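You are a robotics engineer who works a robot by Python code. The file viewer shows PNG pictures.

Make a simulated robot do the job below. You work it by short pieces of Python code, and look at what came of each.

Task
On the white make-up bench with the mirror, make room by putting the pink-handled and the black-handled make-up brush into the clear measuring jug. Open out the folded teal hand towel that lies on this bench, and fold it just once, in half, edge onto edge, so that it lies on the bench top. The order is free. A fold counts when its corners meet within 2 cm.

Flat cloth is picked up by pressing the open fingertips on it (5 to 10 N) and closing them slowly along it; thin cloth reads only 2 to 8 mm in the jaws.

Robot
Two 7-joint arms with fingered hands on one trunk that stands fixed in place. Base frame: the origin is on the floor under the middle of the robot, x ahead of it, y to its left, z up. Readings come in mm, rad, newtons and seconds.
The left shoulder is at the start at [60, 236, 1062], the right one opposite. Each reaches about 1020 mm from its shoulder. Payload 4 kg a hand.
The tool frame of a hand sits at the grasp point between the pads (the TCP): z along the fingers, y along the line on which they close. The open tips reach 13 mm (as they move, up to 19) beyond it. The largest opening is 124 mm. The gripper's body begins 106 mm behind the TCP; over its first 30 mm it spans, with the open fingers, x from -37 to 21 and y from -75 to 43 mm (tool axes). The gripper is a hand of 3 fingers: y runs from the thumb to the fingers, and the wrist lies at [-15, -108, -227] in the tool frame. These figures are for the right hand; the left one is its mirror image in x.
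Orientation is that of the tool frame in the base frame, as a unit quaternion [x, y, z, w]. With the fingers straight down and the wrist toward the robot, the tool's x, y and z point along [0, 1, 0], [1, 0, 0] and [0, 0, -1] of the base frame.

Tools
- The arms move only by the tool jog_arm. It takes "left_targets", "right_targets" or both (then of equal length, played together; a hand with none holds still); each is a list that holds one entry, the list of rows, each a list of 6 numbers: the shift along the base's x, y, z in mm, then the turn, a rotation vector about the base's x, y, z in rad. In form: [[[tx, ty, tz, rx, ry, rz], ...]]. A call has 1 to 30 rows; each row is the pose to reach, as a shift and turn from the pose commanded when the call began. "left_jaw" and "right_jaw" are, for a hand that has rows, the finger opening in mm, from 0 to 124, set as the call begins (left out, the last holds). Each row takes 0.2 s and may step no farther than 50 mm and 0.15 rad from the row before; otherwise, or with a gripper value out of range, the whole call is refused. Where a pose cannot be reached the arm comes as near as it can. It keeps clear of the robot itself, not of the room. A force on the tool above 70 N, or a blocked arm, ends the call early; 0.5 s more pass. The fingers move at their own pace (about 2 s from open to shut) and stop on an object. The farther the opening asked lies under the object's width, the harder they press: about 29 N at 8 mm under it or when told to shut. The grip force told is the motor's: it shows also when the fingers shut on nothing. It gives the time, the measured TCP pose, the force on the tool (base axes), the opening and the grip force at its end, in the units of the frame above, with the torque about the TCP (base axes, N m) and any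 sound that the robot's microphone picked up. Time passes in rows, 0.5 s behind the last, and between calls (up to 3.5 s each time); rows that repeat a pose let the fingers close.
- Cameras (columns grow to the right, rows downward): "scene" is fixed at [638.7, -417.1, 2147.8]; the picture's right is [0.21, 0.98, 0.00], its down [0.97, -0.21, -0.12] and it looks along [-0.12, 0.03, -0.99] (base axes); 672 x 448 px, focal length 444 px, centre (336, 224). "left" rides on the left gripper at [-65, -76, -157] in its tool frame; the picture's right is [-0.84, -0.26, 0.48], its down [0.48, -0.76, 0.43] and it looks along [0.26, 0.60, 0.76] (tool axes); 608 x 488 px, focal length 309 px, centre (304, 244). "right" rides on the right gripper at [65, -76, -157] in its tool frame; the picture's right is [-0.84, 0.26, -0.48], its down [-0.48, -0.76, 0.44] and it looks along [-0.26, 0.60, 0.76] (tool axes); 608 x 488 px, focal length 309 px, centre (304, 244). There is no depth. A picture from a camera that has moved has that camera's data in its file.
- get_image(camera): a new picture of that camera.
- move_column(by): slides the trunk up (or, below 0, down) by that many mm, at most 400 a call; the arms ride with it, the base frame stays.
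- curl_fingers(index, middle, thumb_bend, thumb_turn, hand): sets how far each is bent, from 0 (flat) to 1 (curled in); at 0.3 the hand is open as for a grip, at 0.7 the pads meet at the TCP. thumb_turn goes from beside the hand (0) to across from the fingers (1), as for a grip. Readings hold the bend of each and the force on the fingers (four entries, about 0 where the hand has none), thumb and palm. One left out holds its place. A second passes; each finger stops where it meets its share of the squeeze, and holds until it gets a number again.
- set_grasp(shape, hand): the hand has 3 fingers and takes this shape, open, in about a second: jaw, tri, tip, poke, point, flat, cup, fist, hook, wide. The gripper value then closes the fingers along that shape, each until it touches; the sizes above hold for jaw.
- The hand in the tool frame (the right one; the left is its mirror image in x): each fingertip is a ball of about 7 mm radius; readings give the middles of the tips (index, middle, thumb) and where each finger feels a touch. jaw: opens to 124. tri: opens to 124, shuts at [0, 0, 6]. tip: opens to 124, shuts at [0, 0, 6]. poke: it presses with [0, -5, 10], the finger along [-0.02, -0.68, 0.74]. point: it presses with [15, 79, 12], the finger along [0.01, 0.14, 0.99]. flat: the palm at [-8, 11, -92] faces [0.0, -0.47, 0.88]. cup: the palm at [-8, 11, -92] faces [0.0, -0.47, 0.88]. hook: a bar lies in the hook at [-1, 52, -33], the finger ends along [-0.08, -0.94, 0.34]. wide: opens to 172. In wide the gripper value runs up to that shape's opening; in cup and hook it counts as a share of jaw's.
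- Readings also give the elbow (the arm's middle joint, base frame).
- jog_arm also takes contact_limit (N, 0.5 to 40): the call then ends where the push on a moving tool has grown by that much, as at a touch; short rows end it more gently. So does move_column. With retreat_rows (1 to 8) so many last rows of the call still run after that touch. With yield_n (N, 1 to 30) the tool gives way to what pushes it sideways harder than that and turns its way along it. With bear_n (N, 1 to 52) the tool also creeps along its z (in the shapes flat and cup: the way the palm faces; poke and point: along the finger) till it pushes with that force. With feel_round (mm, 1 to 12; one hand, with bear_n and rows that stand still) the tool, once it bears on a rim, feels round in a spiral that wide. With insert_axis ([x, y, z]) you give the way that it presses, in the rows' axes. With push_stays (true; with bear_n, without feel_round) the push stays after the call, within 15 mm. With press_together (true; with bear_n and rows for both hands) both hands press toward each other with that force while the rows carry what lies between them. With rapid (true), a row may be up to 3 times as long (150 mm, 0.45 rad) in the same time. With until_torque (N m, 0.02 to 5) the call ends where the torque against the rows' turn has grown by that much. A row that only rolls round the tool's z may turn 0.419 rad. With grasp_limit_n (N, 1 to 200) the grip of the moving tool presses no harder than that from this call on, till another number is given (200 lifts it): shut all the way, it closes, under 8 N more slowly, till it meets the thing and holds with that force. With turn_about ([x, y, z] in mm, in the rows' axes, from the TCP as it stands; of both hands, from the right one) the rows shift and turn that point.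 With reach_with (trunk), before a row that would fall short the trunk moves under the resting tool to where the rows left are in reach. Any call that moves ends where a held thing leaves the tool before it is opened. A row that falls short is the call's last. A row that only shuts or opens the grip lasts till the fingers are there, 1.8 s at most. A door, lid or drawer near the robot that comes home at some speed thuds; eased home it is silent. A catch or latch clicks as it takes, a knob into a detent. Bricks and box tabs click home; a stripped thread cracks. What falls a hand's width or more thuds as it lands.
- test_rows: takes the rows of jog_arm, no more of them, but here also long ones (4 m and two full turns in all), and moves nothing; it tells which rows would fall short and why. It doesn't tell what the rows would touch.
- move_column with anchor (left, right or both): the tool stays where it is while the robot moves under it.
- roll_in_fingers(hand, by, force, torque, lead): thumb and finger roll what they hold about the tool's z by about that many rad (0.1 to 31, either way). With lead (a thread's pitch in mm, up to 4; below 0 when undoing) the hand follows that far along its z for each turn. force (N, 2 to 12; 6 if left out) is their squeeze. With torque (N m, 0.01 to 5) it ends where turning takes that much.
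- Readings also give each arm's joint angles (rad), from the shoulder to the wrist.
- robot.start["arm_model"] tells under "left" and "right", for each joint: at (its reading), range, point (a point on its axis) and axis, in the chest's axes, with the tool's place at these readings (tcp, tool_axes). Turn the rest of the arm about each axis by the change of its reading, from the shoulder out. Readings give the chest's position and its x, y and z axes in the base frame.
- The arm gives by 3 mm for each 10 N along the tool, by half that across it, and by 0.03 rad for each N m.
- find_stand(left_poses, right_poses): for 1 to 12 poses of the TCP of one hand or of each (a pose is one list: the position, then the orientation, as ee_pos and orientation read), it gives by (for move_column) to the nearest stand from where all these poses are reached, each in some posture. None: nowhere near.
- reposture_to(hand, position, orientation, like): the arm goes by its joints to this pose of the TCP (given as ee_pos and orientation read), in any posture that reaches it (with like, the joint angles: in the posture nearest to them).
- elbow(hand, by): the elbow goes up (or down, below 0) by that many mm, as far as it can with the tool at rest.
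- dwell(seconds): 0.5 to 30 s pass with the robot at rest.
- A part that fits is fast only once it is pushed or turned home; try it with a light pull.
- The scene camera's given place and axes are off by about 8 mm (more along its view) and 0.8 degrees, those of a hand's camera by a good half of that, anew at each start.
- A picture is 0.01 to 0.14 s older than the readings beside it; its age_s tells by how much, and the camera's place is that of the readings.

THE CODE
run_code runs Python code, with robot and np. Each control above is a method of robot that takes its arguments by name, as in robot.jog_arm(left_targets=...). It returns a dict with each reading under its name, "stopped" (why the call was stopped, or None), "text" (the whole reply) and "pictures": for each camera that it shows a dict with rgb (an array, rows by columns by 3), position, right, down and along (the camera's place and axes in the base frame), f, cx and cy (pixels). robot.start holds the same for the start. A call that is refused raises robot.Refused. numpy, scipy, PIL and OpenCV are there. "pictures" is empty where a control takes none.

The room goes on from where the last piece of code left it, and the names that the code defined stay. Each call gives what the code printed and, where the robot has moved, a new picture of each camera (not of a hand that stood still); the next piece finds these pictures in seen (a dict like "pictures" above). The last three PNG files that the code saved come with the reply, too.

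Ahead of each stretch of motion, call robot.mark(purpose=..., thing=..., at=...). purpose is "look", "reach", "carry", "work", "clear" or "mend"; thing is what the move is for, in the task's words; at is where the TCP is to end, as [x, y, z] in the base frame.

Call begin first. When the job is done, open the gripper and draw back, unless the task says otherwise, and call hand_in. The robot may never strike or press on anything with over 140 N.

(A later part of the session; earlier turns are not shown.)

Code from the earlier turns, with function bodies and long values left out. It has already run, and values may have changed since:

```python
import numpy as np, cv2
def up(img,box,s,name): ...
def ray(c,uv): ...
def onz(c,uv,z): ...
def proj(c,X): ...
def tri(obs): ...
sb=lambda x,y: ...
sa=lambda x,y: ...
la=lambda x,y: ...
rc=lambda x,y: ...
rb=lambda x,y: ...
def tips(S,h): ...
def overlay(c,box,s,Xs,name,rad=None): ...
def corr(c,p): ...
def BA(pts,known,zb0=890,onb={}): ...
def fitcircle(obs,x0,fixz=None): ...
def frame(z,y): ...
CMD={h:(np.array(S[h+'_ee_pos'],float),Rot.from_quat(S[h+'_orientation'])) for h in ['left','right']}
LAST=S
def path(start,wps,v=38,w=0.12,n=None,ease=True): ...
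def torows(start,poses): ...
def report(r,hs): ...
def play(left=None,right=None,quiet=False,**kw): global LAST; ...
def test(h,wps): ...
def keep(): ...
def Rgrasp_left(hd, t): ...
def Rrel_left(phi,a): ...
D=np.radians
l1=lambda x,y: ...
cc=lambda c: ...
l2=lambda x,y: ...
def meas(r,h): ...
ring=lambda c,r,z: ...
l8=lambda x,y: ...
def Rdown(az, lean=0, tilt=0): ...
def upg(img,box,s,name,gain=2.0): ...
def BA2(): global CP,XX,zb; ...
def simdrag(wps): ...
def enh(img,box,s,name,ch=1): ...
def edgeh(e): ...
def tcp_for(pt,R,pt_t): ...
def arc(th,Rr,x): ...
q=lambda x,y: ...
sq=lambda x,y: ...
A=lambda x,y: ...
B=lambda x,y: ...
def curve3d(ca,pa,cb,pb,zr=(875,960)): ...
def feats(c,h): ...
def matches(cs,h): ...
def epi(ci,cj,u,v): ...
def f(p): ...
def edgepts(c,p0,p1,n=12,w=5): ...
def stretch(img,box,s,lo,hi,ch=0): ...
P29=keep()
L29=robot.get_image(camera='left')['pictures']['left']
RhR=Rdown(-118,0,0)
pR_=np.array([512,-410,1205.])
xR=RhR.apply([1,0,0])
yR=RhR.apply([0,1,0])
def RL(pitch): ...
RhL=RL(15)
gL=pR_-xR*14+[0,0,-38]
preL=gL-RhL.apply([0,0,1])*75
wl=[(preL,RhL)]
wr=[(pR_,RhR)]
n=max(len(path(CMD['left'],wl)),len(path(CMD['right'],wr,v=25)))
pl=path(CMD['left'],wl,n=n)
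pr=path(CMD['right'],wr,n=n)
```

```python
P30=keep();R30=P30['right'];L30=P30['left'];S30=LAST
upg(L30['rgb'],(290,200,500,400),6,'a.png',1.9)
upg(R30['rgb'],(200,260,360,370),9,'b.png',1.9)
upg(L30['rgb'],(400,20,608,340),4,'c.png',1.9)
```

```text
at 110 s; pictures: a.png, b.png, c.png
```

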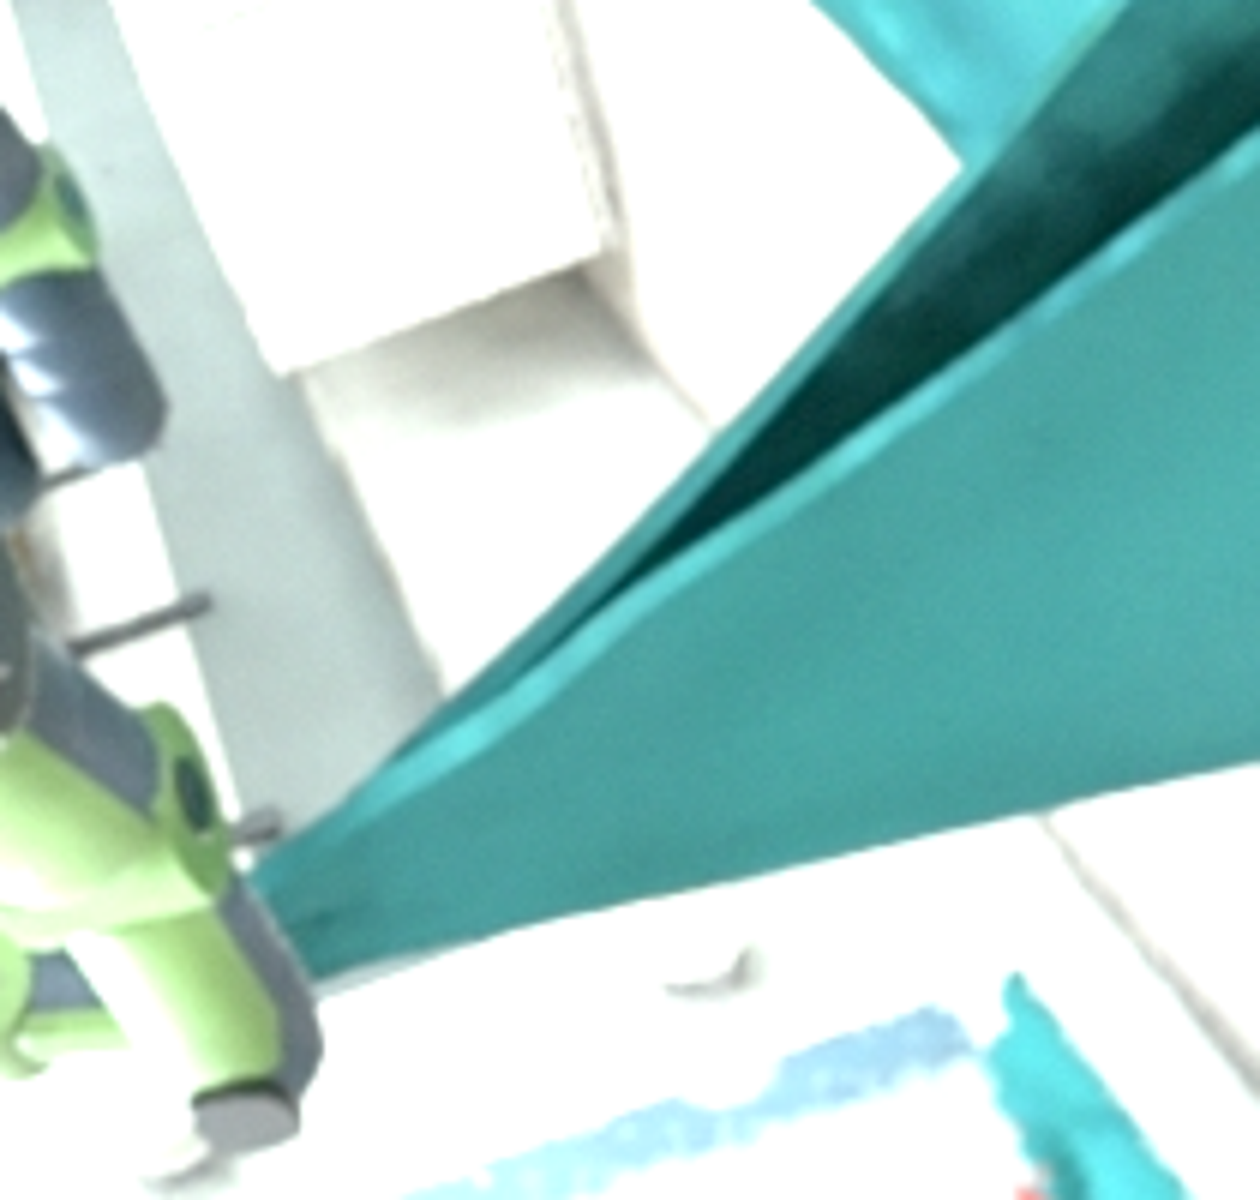

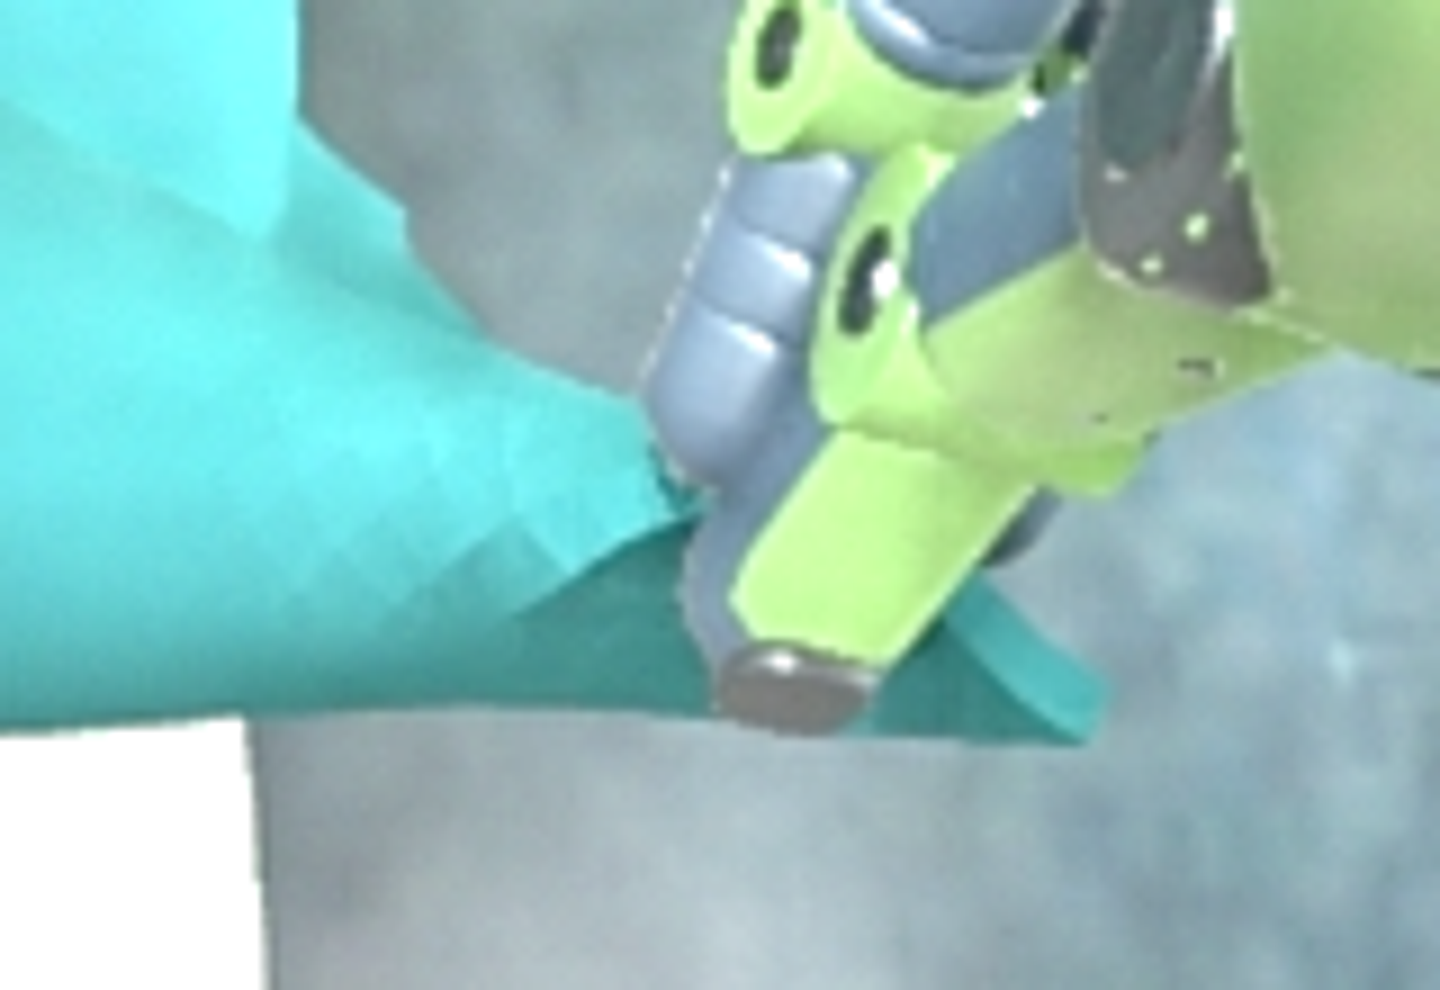

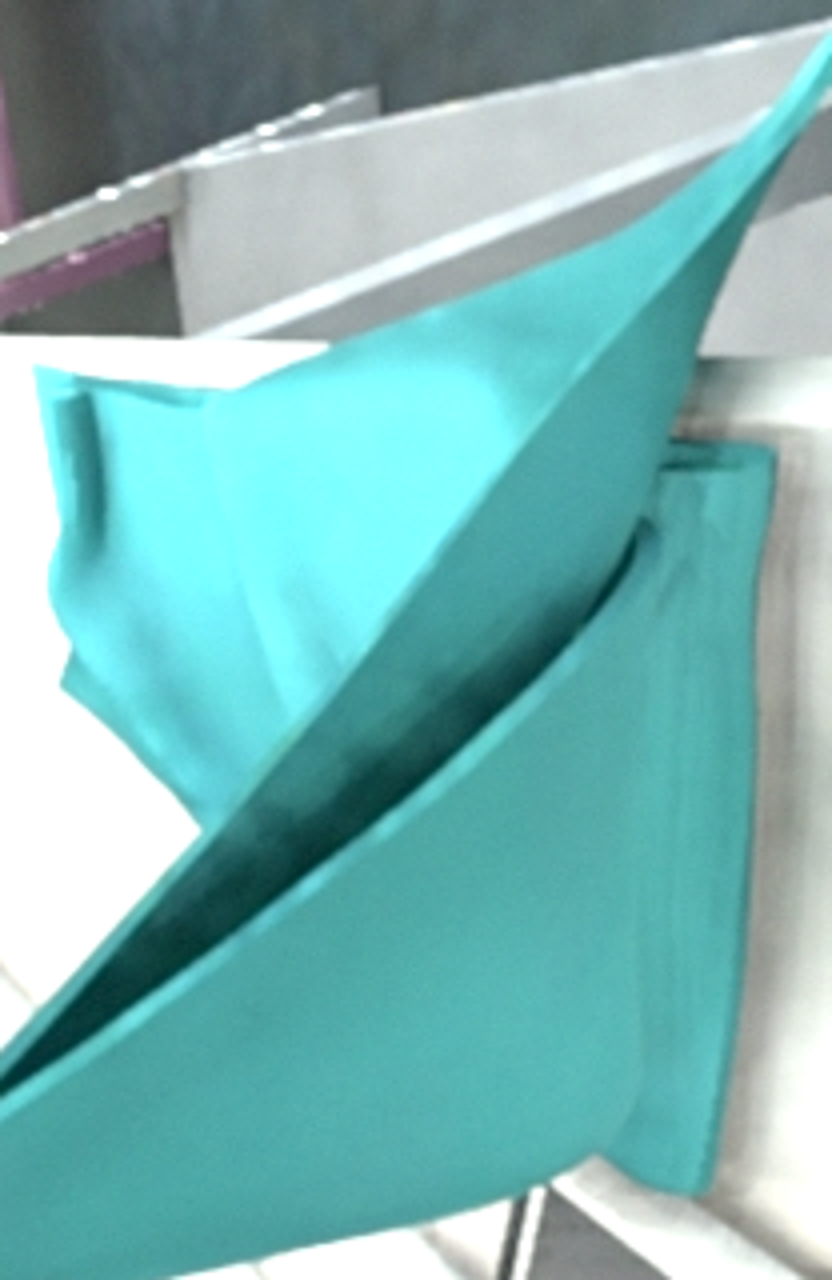

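```python
cL,cR=cc(L30),cc(R30);mR=meas(S30,'right');mL=meas(S30,'left')
tt=lambda X:np.round(mR[1].inv().apply(X-mR[0]),1)
La=lambda x,y:(290+x/6,200+y/6);Rb_=lambda x,y:(200+x/9,260+y/9)
longL=[La(*p) for p in [(170,935),(330,828),(450,745),(640,595),(820,475),(1000,350),(1260,145)]]+[(400+500/4,20+720/4),(400+640/4,20+545/4)]
shortL=[La(*p) for p in [(330,820),(450,700),(700,462),(960,185)]]+[(400+500/4,20+460/4),(400+700/4,20+240/4)]
print('tab',[tt(np.array(p)) for p in curve3d(cR,[Rb_(1100,715)],cL,longL,(1150,1240))])
print('bottom silhouette as long edge',[(tt(np.array(p))) for p in curve3d(cR,[Rb_(*p) for p in [(980,740),(870,733),(700,715),(500,705),(300,713),(100,728)]],cL,longL,(900,1240))])
print('top silhouette as short edge',[(tt(np.array(p))) for p in curve3d(cR,[Rb_(*p) for p in [(640,402),(590,385),(500,345),(440,290),(408,240)]],cL,shortL,(900,1240))])
print('base',onz(cL,longL[-1],903),tt(onz(cL,longL[-1],903)))
print('L3 corner',tri([(cL,(400+828/4,20+45/4)),(cc(P30['scene']),(267,204.5)),(cR,Rb_(402,210))]))
tR30=tips(S30,'right');print([np.round(proj(cL,t),1) for t in tR30],[np.round(proj(cR,t),1) for t in tips(S30,'left')])
overlay(cL,(230,300,380,420),8,tR30,'a.png',7)
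overlay(cR,(340,280,480,450),7,tips(S30,'left'),'b.png',7)
enh(P30['scene']['rgb'],(220,170,380,320),8,'c.png')
```

```text
tab [array([-26.3,  -5.3,  10.3])]
bottom silhouette as long edge [array([-25.5,  -4.4,  25.9]), array([-26. ,   0.7,  46.7]), array([-29.1,  13.5,  94.3]), array([-34.1,  34.7, 178.5]), array([-13.7,  27.4, 190.1]), array([ 13.3,   7.3, 157.1])]
top silhouette as short edge [array([ 5.4, 11.1, 33.3]), array([ 9.4, 10.7, 33.9]), array([11. , 22.2, 59.3]), array([17.2, 25.1, 60.9]), array([24. , 21.2, 47.1])]
base [ 474.40745331 -513.97859854  903.        ] [ 14.7 108.7 303.9]
L3 corner (array([ 383.74680577, -573.1120637 ,  801.5573091 ]), [[-0.8, -2.7], [1.0, 0.6], [-0.2, -0.9]])
[array([313.9, 358.2]), array([310.7, 348. ]), array([318.4, 365. ])] [array([379.9, 327.5]), array([389.7, 320.2]), array([372.3, 417.3])]
at 110 s; pictures: a.png, b.png, c.png
```

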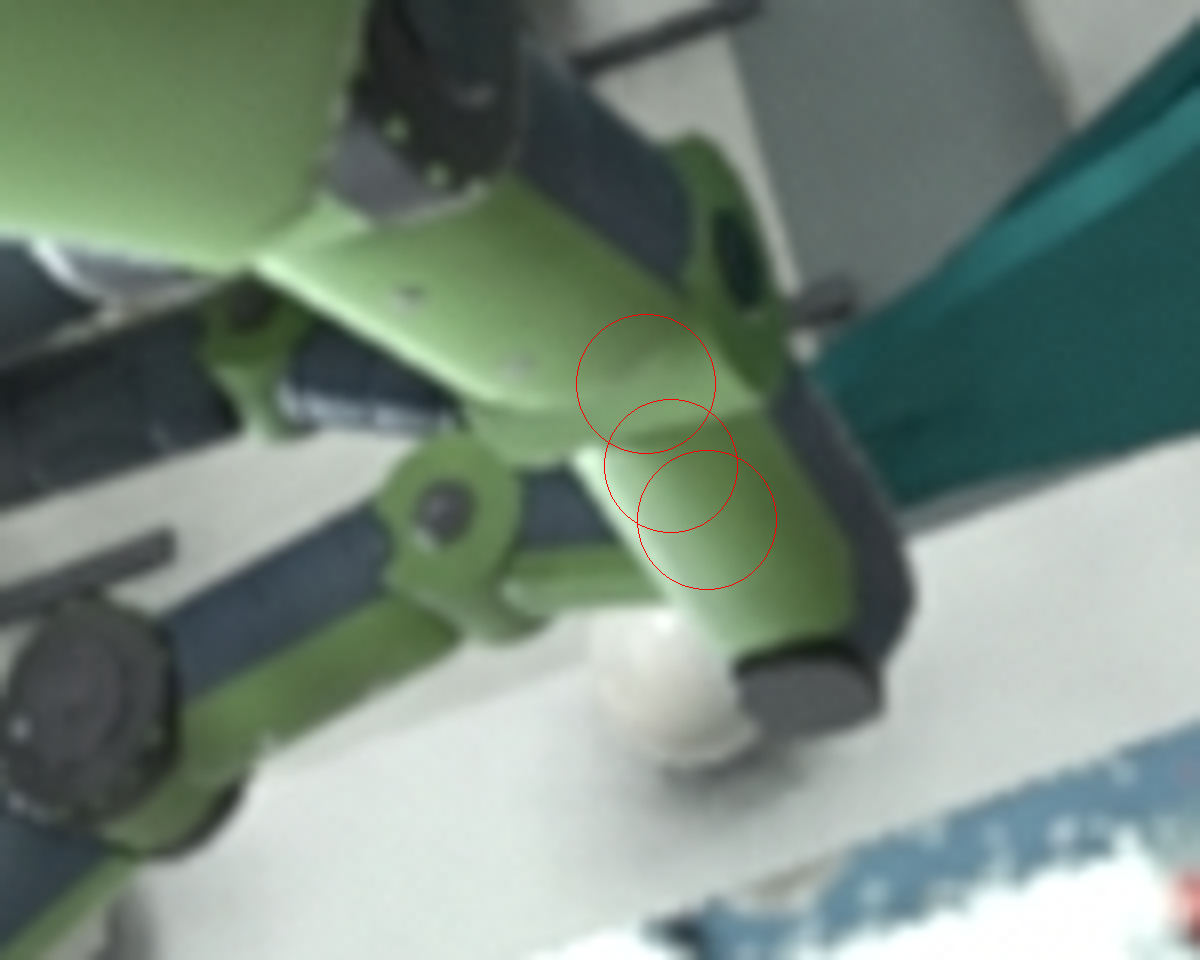

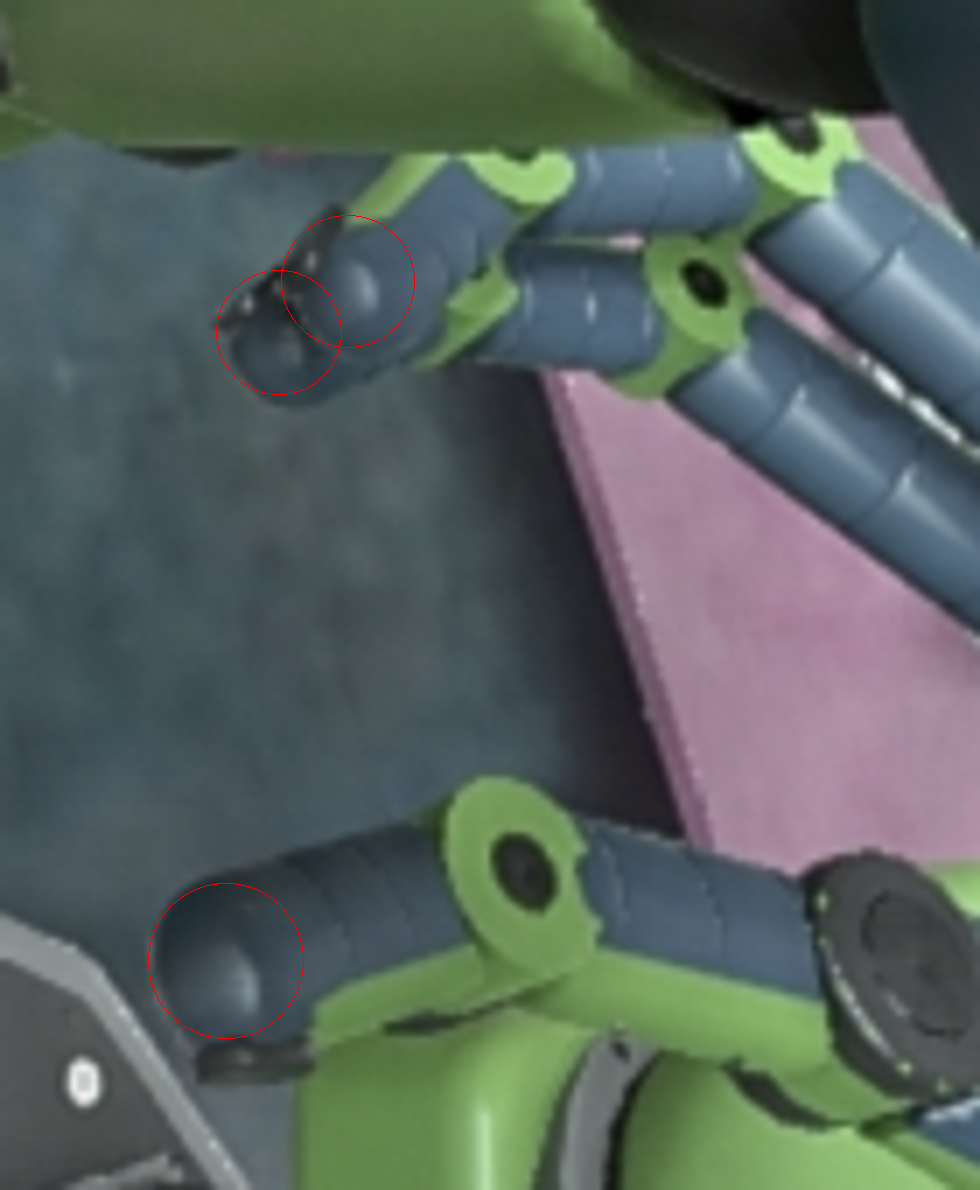

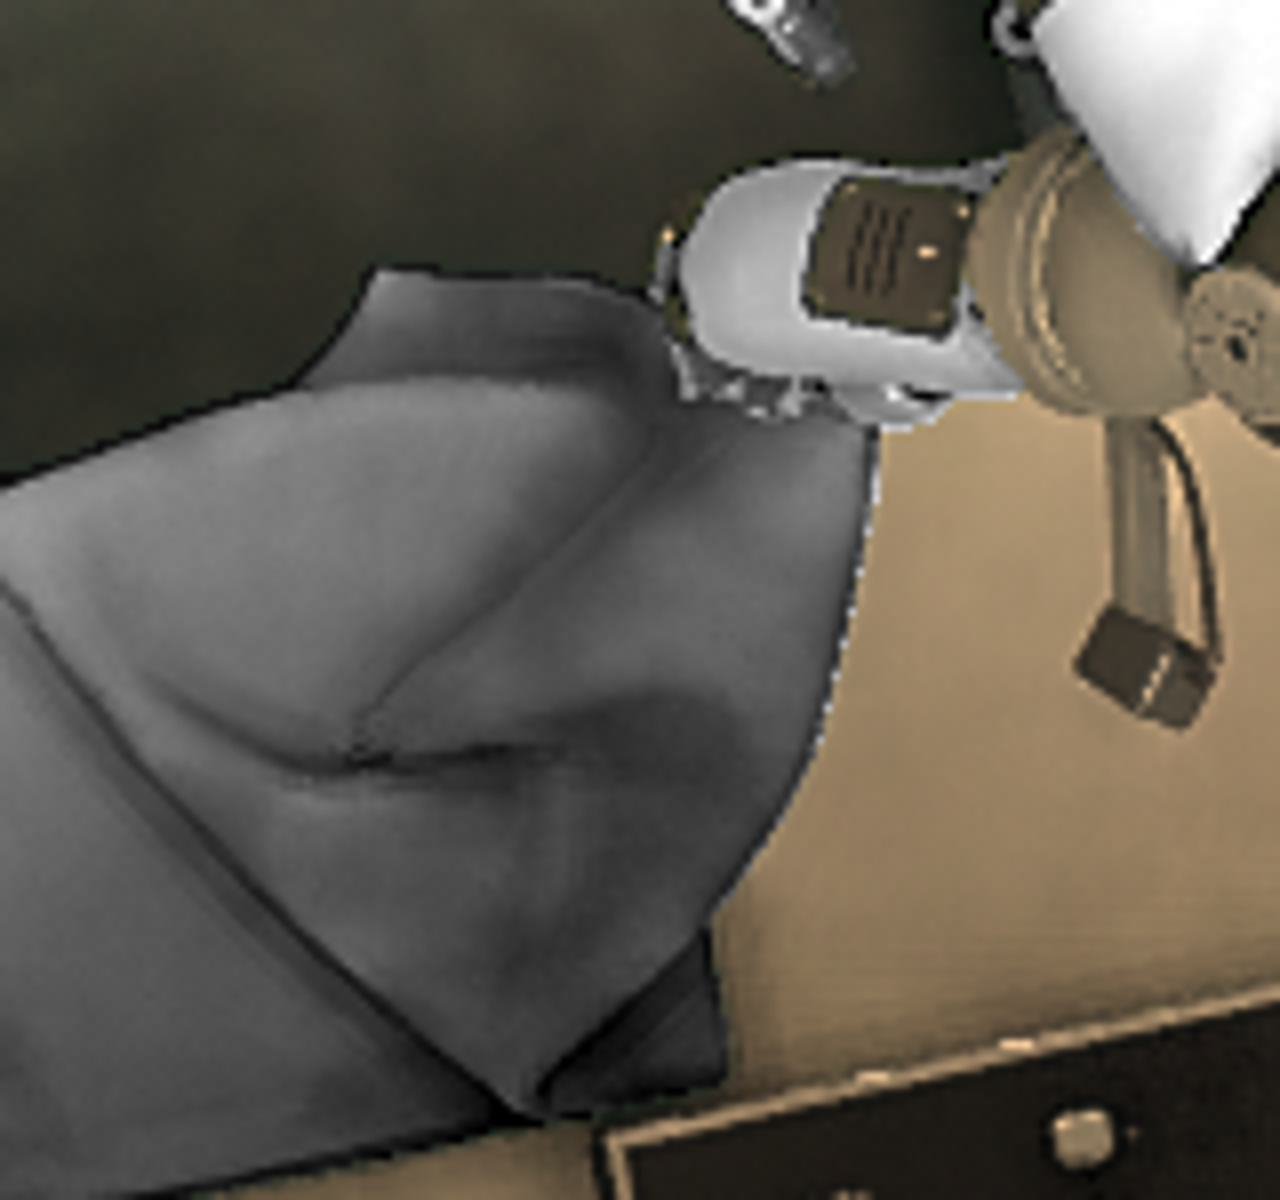

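```python
tipT=mR[0]+mR[1].apply([-9.5,2,37.5]);gL=tipT-RhL.apply([0,0,6]);offL=mL[0]-CMD['left'][0];print(gL,offL)
gLc=gL-offL
po=path(CMD['left'],[(gLc,RhL)],v=16)
print(robot.test_rows(left_targets=[torows(CMD['left'],po)])['text'])
r=play(left=po,left_jaw=40,contact_limit=4)
print(r['right_wrist_force'],[tt(t) for t in tips(r,'left')])
Rn=robot.get_image(camera='right')['pictures']['right'];Rn['name']='right'
upg(Rn['rgb'],(220,260,400,400),7,'a.png',1.9)
```

```text
[ 497.85145954 -405.60043014 1170.95291427] [ 0.32590754 -1.18320492  1.58857162]
every row is in reach
left fingertips at the last pose, as now bent (base frame): [[486.0, -435.0, 1162.0], [490.0, -437.0, 1178.0], [520.0, -380.0, 1170.0]]
stopped: None t 114.4
left pos [499.4, -406.1, 1171.5] F [0.2, 0.1, 0.0] w 39.8 gf 0.0 ff [0.0, 0.0, 0.1, 0.0, 0.1, 0.0]
   tips [[-8.6, 27.3, 5.2], [9.4, 26.9, 5.5], [0.0, -27.5, 7.2]] q [-0.539, 0.833, 0.681, 1.707, -2.627, 0.398, 0.634] elb [314.5, 145.5, 1349.8]
[0.1, -0.3, -0.7] [array([-11. ,  29. ,  45.1]), array([-6. , 28.6, 27.8]), array([ -6.6, -25.8,  37.2])]
at 114 s; pictures: scene, left, a.png
```

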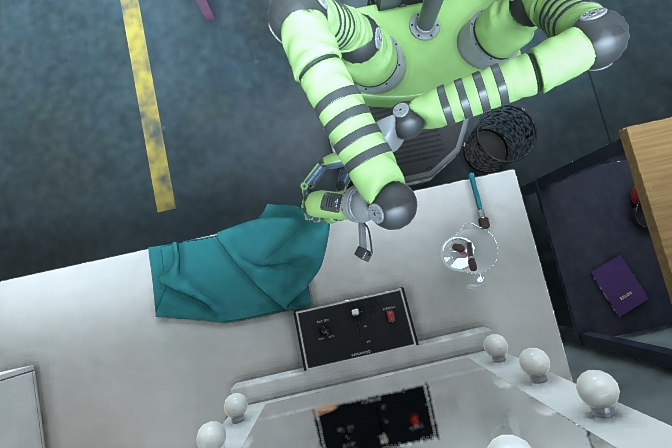

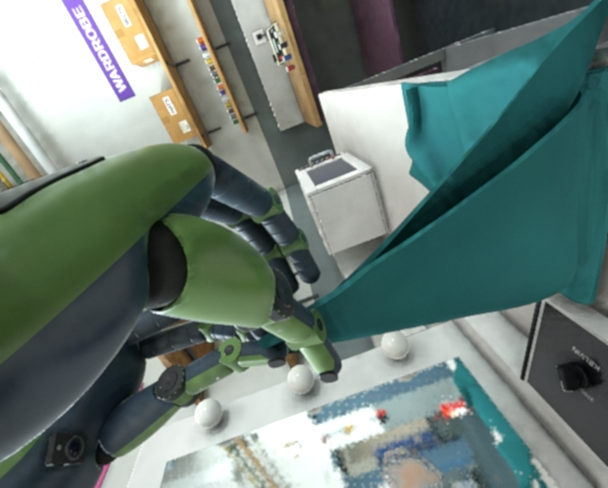

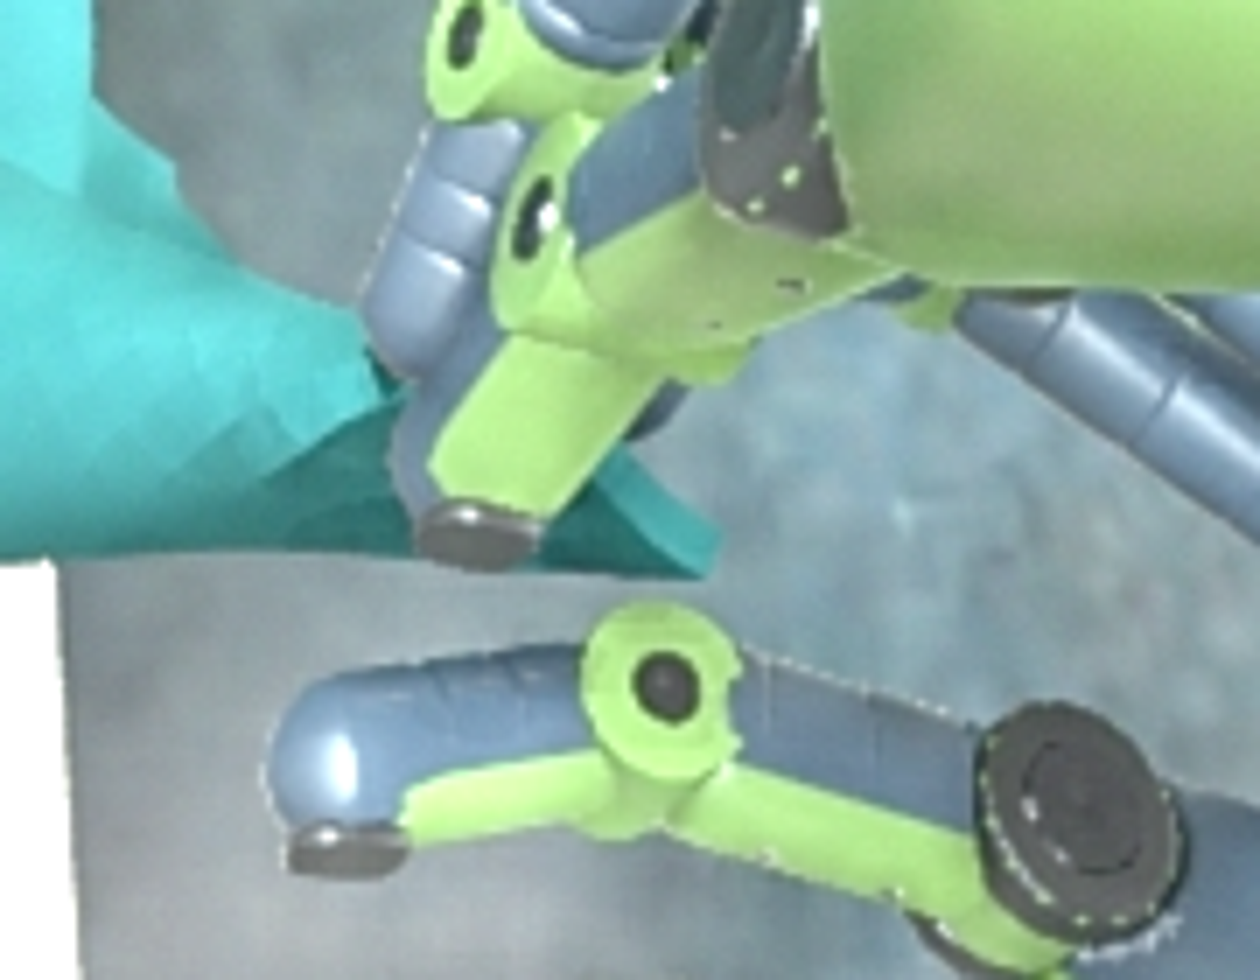

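```python
P31=keep();L31=P31['left'];S31=LAST
upg(L31['rgb'],(230,180,470,400),6,'a.png',1.9)
```

```text
at 114 s; pictures: a.png
```

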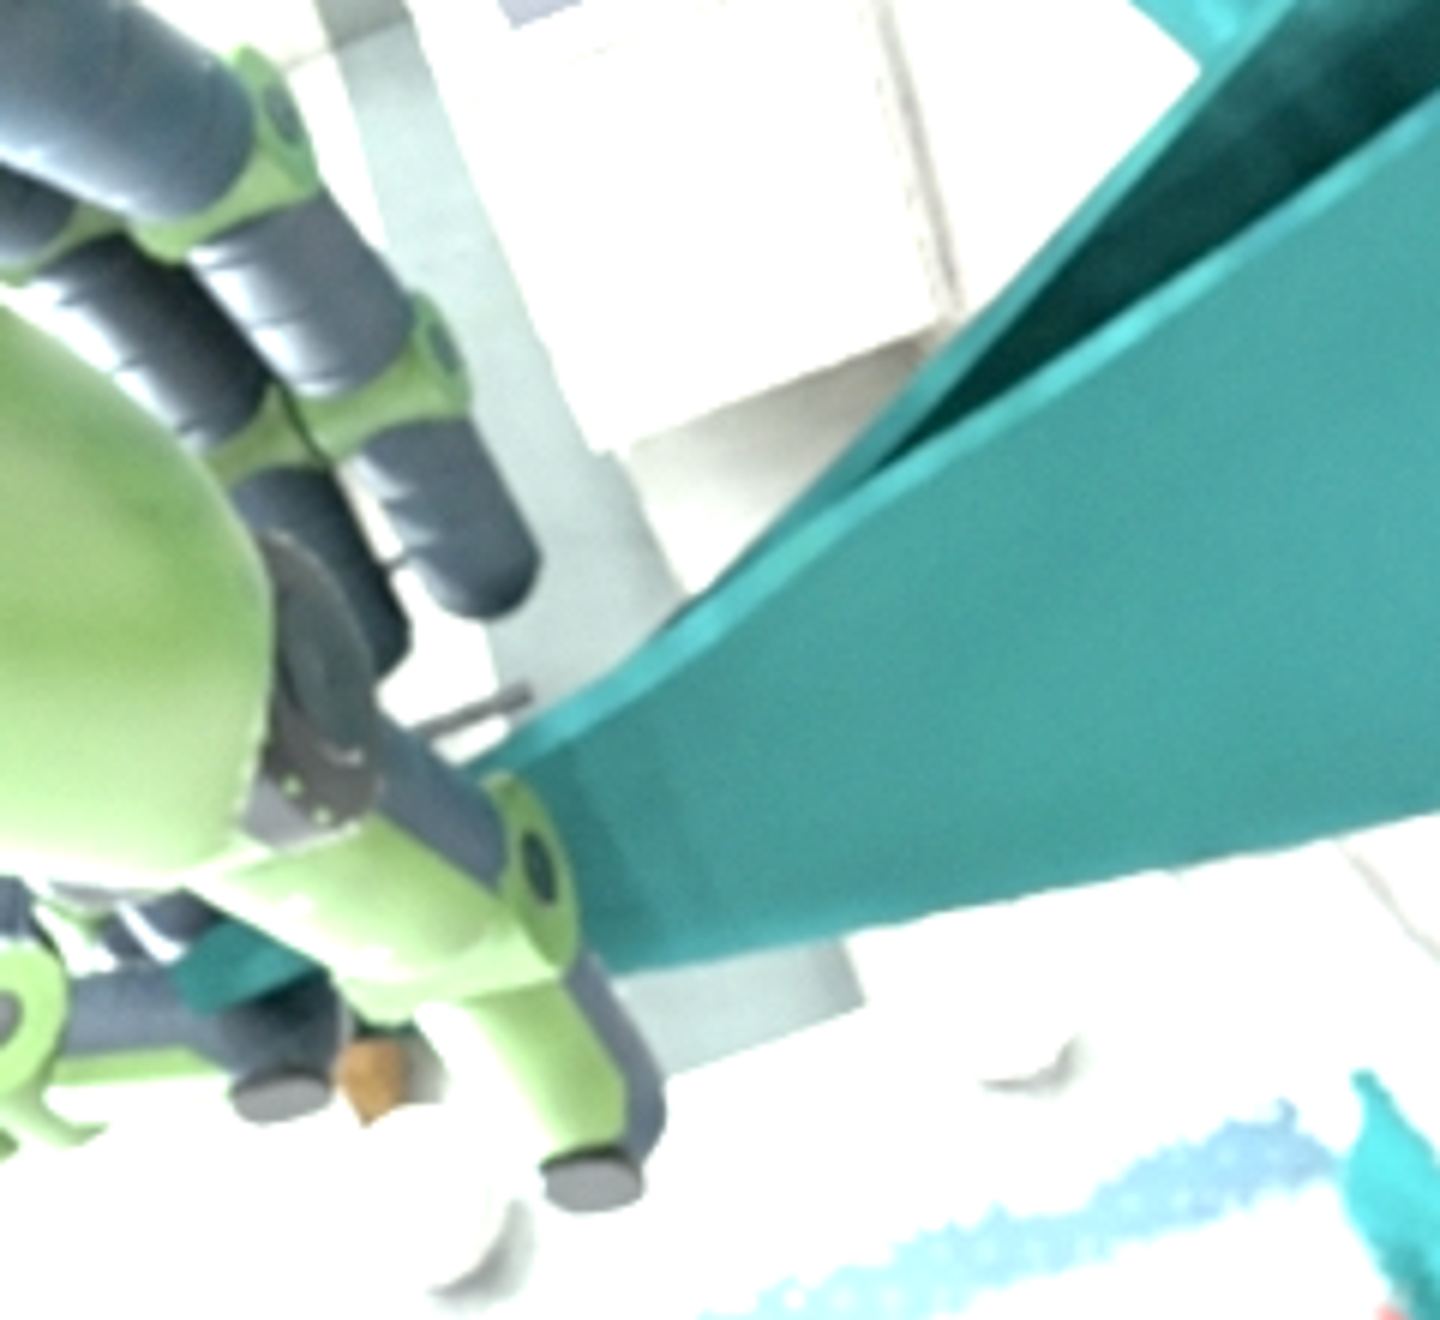

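```python
c31=cc(L31);Lb=lambda x,y:(230+x/6,180+y/6)
print('tab',tt(tri([(c31,Lb(192,990)),(cR,Rb_(1100,715))])[0]),tri([(c31,Lb(192,990)),(cR,Rb_(1100,715))])[1])
lg=[Lb(*p) for p in [(490,768),(570,722),(700,630),(850,510),(1050,378),(1250,245),(1430,115)]]
print('long',[tt(np.array(p)).tolist() for p in curve3d(c31,lg,cL,longL,(950,1230))])
sh=[Lb(*p) for p in [(700,605),(820,490),(950,355),(1100,200),(1250,30)]]
print('short',[tt(np.array(p)).tolist() for p in curve3d(c31,sh,cL,shortL,(950,1230))])
sil=[Rb_(*p) for p in [(1090,745),(980,740),(870,733),(700,715),(500,705),(300,713),(100,728)]]
print('long vs right silhouette',[tt(np.array(p)).tolist() for p in curve3d(c31,lg[:4],cR,sil,(950,1230))])
```

```text
tab [-23.7  -8.1   7.9] [[-2.6, -2.0], [-2.4, 1.8]]
long [[-27.4, -1.0, 41.9], [-23.7, 2.3, 50.1], [-20.9, 7.9, 64.9], [-25.1, 12.2, 82.5], [-27.2, 16.8, 105.1], [-28.1, 22.4, 128.3], [-29.4, 28.2, 149.9]]
short [[2.3, 22.3, 66.9], [-1.1, 28.7, 84.1], [-12.2, 32.5, 101.5], [-15.1, 42.5, 123.5], [-26.3, 48.3, 142.7]]
long vs right silhouette [[-25.4, -0.1, 41.7], [-23.7, 2.3, 50.1], [-25.9, 5.4, 64.7], [-29.1, 10.1, 81.9]]
at 114 s; pictures: none, as the robot has not moved
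```

```python
r=play(left=[(CMD['left'][0]-yR*1.5,RhL)]*5,left_jaw=0,grasp_limit_n=14)
Rn=robot.get_image(camera='right')['pictures']['right'];Rn['name']='right'
upg(Rn['rgb'],(220,260,400,400),7,'a.png',1.9)
Ln=robot.get_image(camera='left')['pictures']['left'];upg(Ln['rgb'],(230,220,430,390),6,'b.png',1.9)
```

```text
stopped: None t 115.9
left pos [499.1, -404.4, 1170.4] F [-0.5, 0.5, -0.3] w 3.0 gf 0.1 ff [0.0, 0.0, 0.1, 0.0, 0.1, 0.0]
   tips [[-7.5, 7.0, 6.1], [8.8, 6.0, 6.7], [-0.5, -12.1, 7.9]] q [-0.536, 0.833, 0.682, 1.709, -2.628, 0.398, 0.635] elb [317.9, 149.3, 1352.7]
at 116 s; pictures: scene, left, a.png, b.png
```

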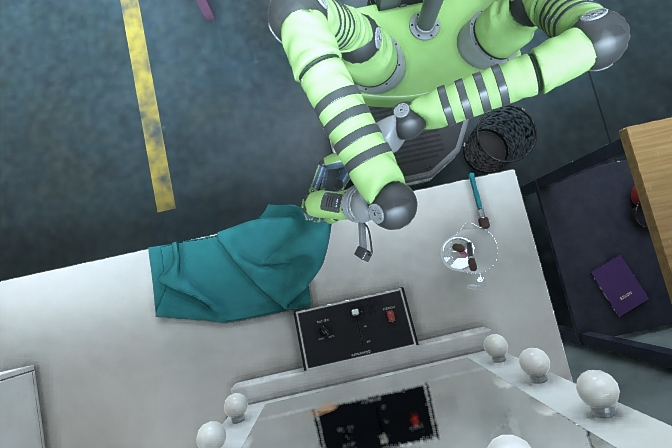

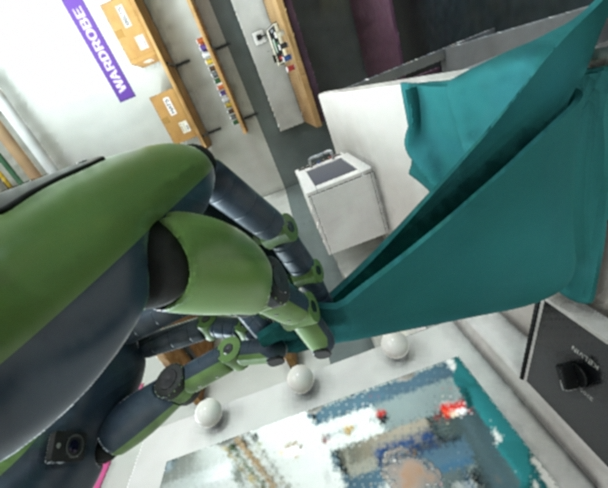

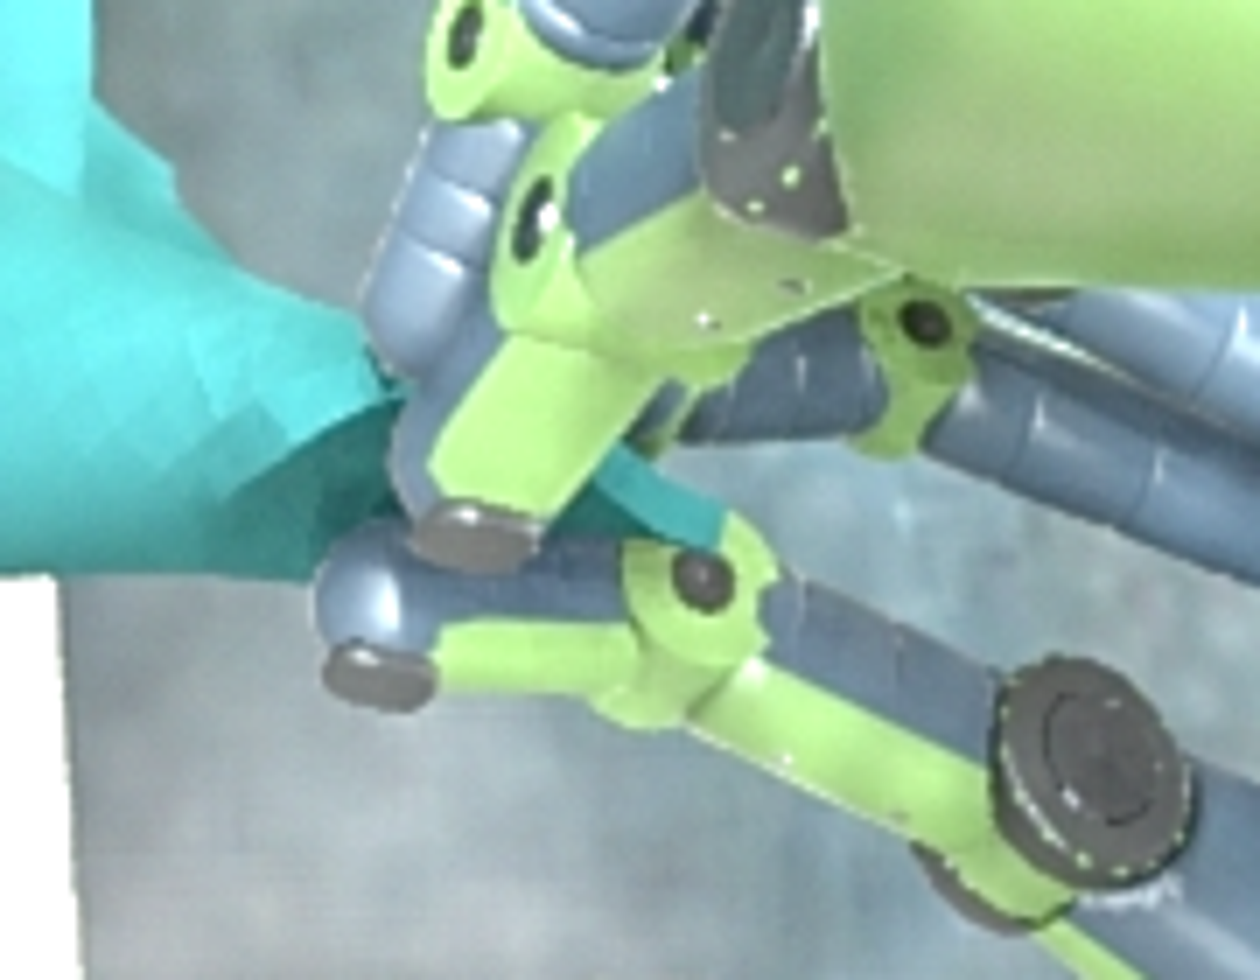

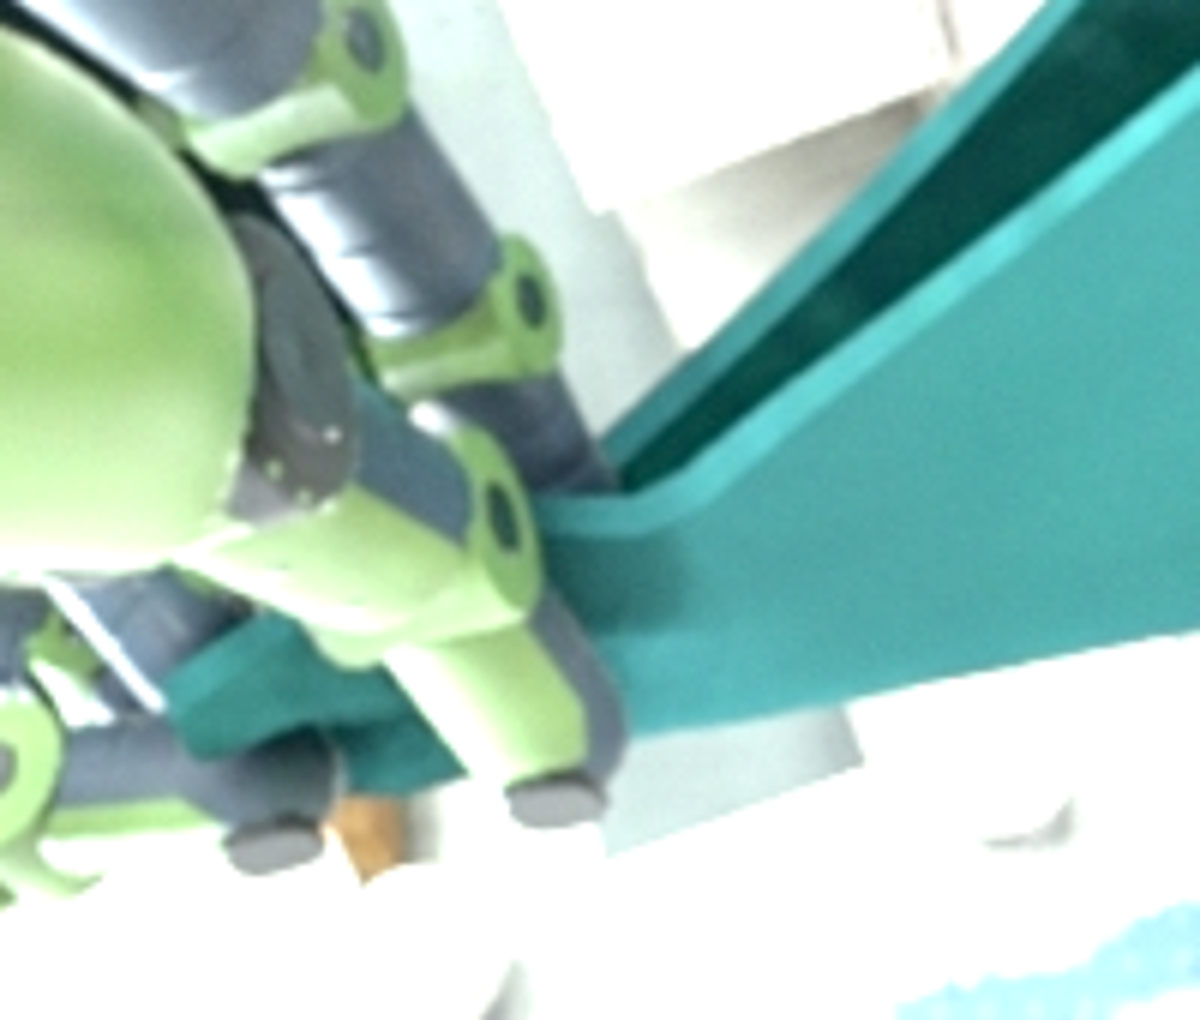

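```python
r=play(left=[CMD['left']]*2,left_jaw=0,grasp_limit_n=14)
assert r['left_grasp_force']>8
Rc1=Rdown(-90,-4)
robot.mark(purpose="reach",thing="teal hand towel",at=[480,-895,897])
p0=CMD['right'][0]
po=[(p0,RhR),(p0+[0,0,2],RhR),(p0+[1,0,8],RhR)]
po+=path(po[-1],[(p0+[10,-12,45],RhR),([515,-600,1200],Rdown(-105,-2)),([485,-860,1010],Rc1),([478,-897,935],Rc1)],v=42)
print(len(po),robot.test_rows(right_targets=[torows(CMD['right'],po)])['text'])
r=play(right=po,right_jaw=26)
```

```text
stopped: None t 117.2
left pos [499.1, -404.4, 1170.3] F [-1.1, -0.4, -0.2] w 0.4 gf 14.4 ff [0.0, 0.1, 0.0, 0.0, 0.1, 0.0]
   tips [[-8.0, 4.6, 5.4], [9.2, 2.9, 5.8], [1.7, -11.8, 6.7]] q [-0.536, 0.833, 0.682, 1.709, -2.63, 0.398, 0.635] elb [317.9, 149.3, 1352.7]
21 every row is in reach
right fingertips at the last pose, as now bent (base frame): [[487.0, -899.0, 932.0], [470.0, -902.0, 930.0], [478.0, -890.0, 930.0]]
stopped: None t 122.6
right pos [478.6, -898.0, 934.4] F [-0.2, -0.2, 0.0] w 26.8 gf 0.1 ff [0.0, 0.0, 0.1, 0.0, 0.0, 0.0]
   tips [[7.9, 19.8, 4.9], [-8.9, 21.0, 4.3], [-0.3, -21.2, 8.5]] q [0.887, 0.623, -0.005, 1.054, -0.759, 0.82, 1.031] elb [227.1, -529.7, 1272.4]
at 123 s; pictures: scene, right
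```

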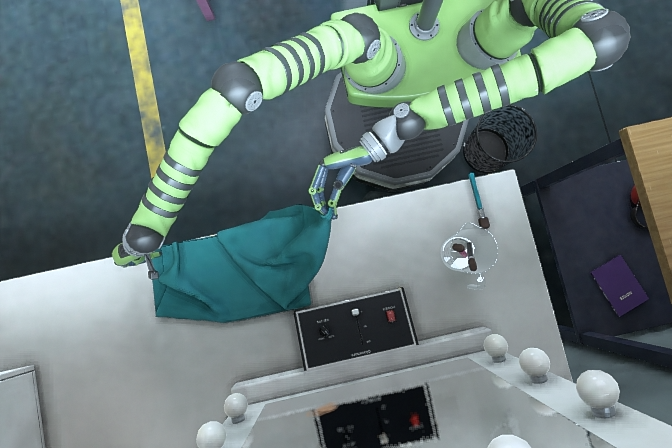

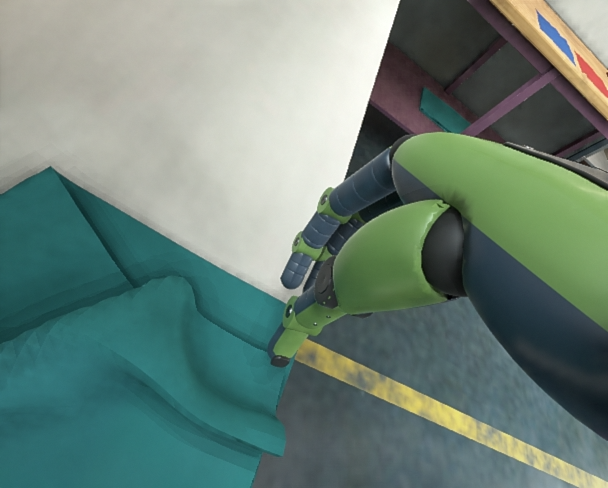

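```python
P32=keep();R32=P32['right'];c32=cc(R32)
enh(R32['rgb'],(150,230,340,470),6,'a.png')
L32=robot.get_image(camera='left')['pictures']['left'];L32['name']='left'
upg(L32['rgb'],(230,220,430,390),6,'b.png',1.9)
print('L1 edge',[np.round(onz(c32,uv,885.5),1) for uv in edgepts(c32,(150,226),(280,300),4)])
```

```text
L1 edge [array([ 578.2, -922.7,  885.5]), array([ 546.1, -920.5,  885.5]), array([ 511.6, -918.7,  885.5]), array([ 474.2, -917.9,  885.5])]
at 123 s; pictures: a.png, b.png
```

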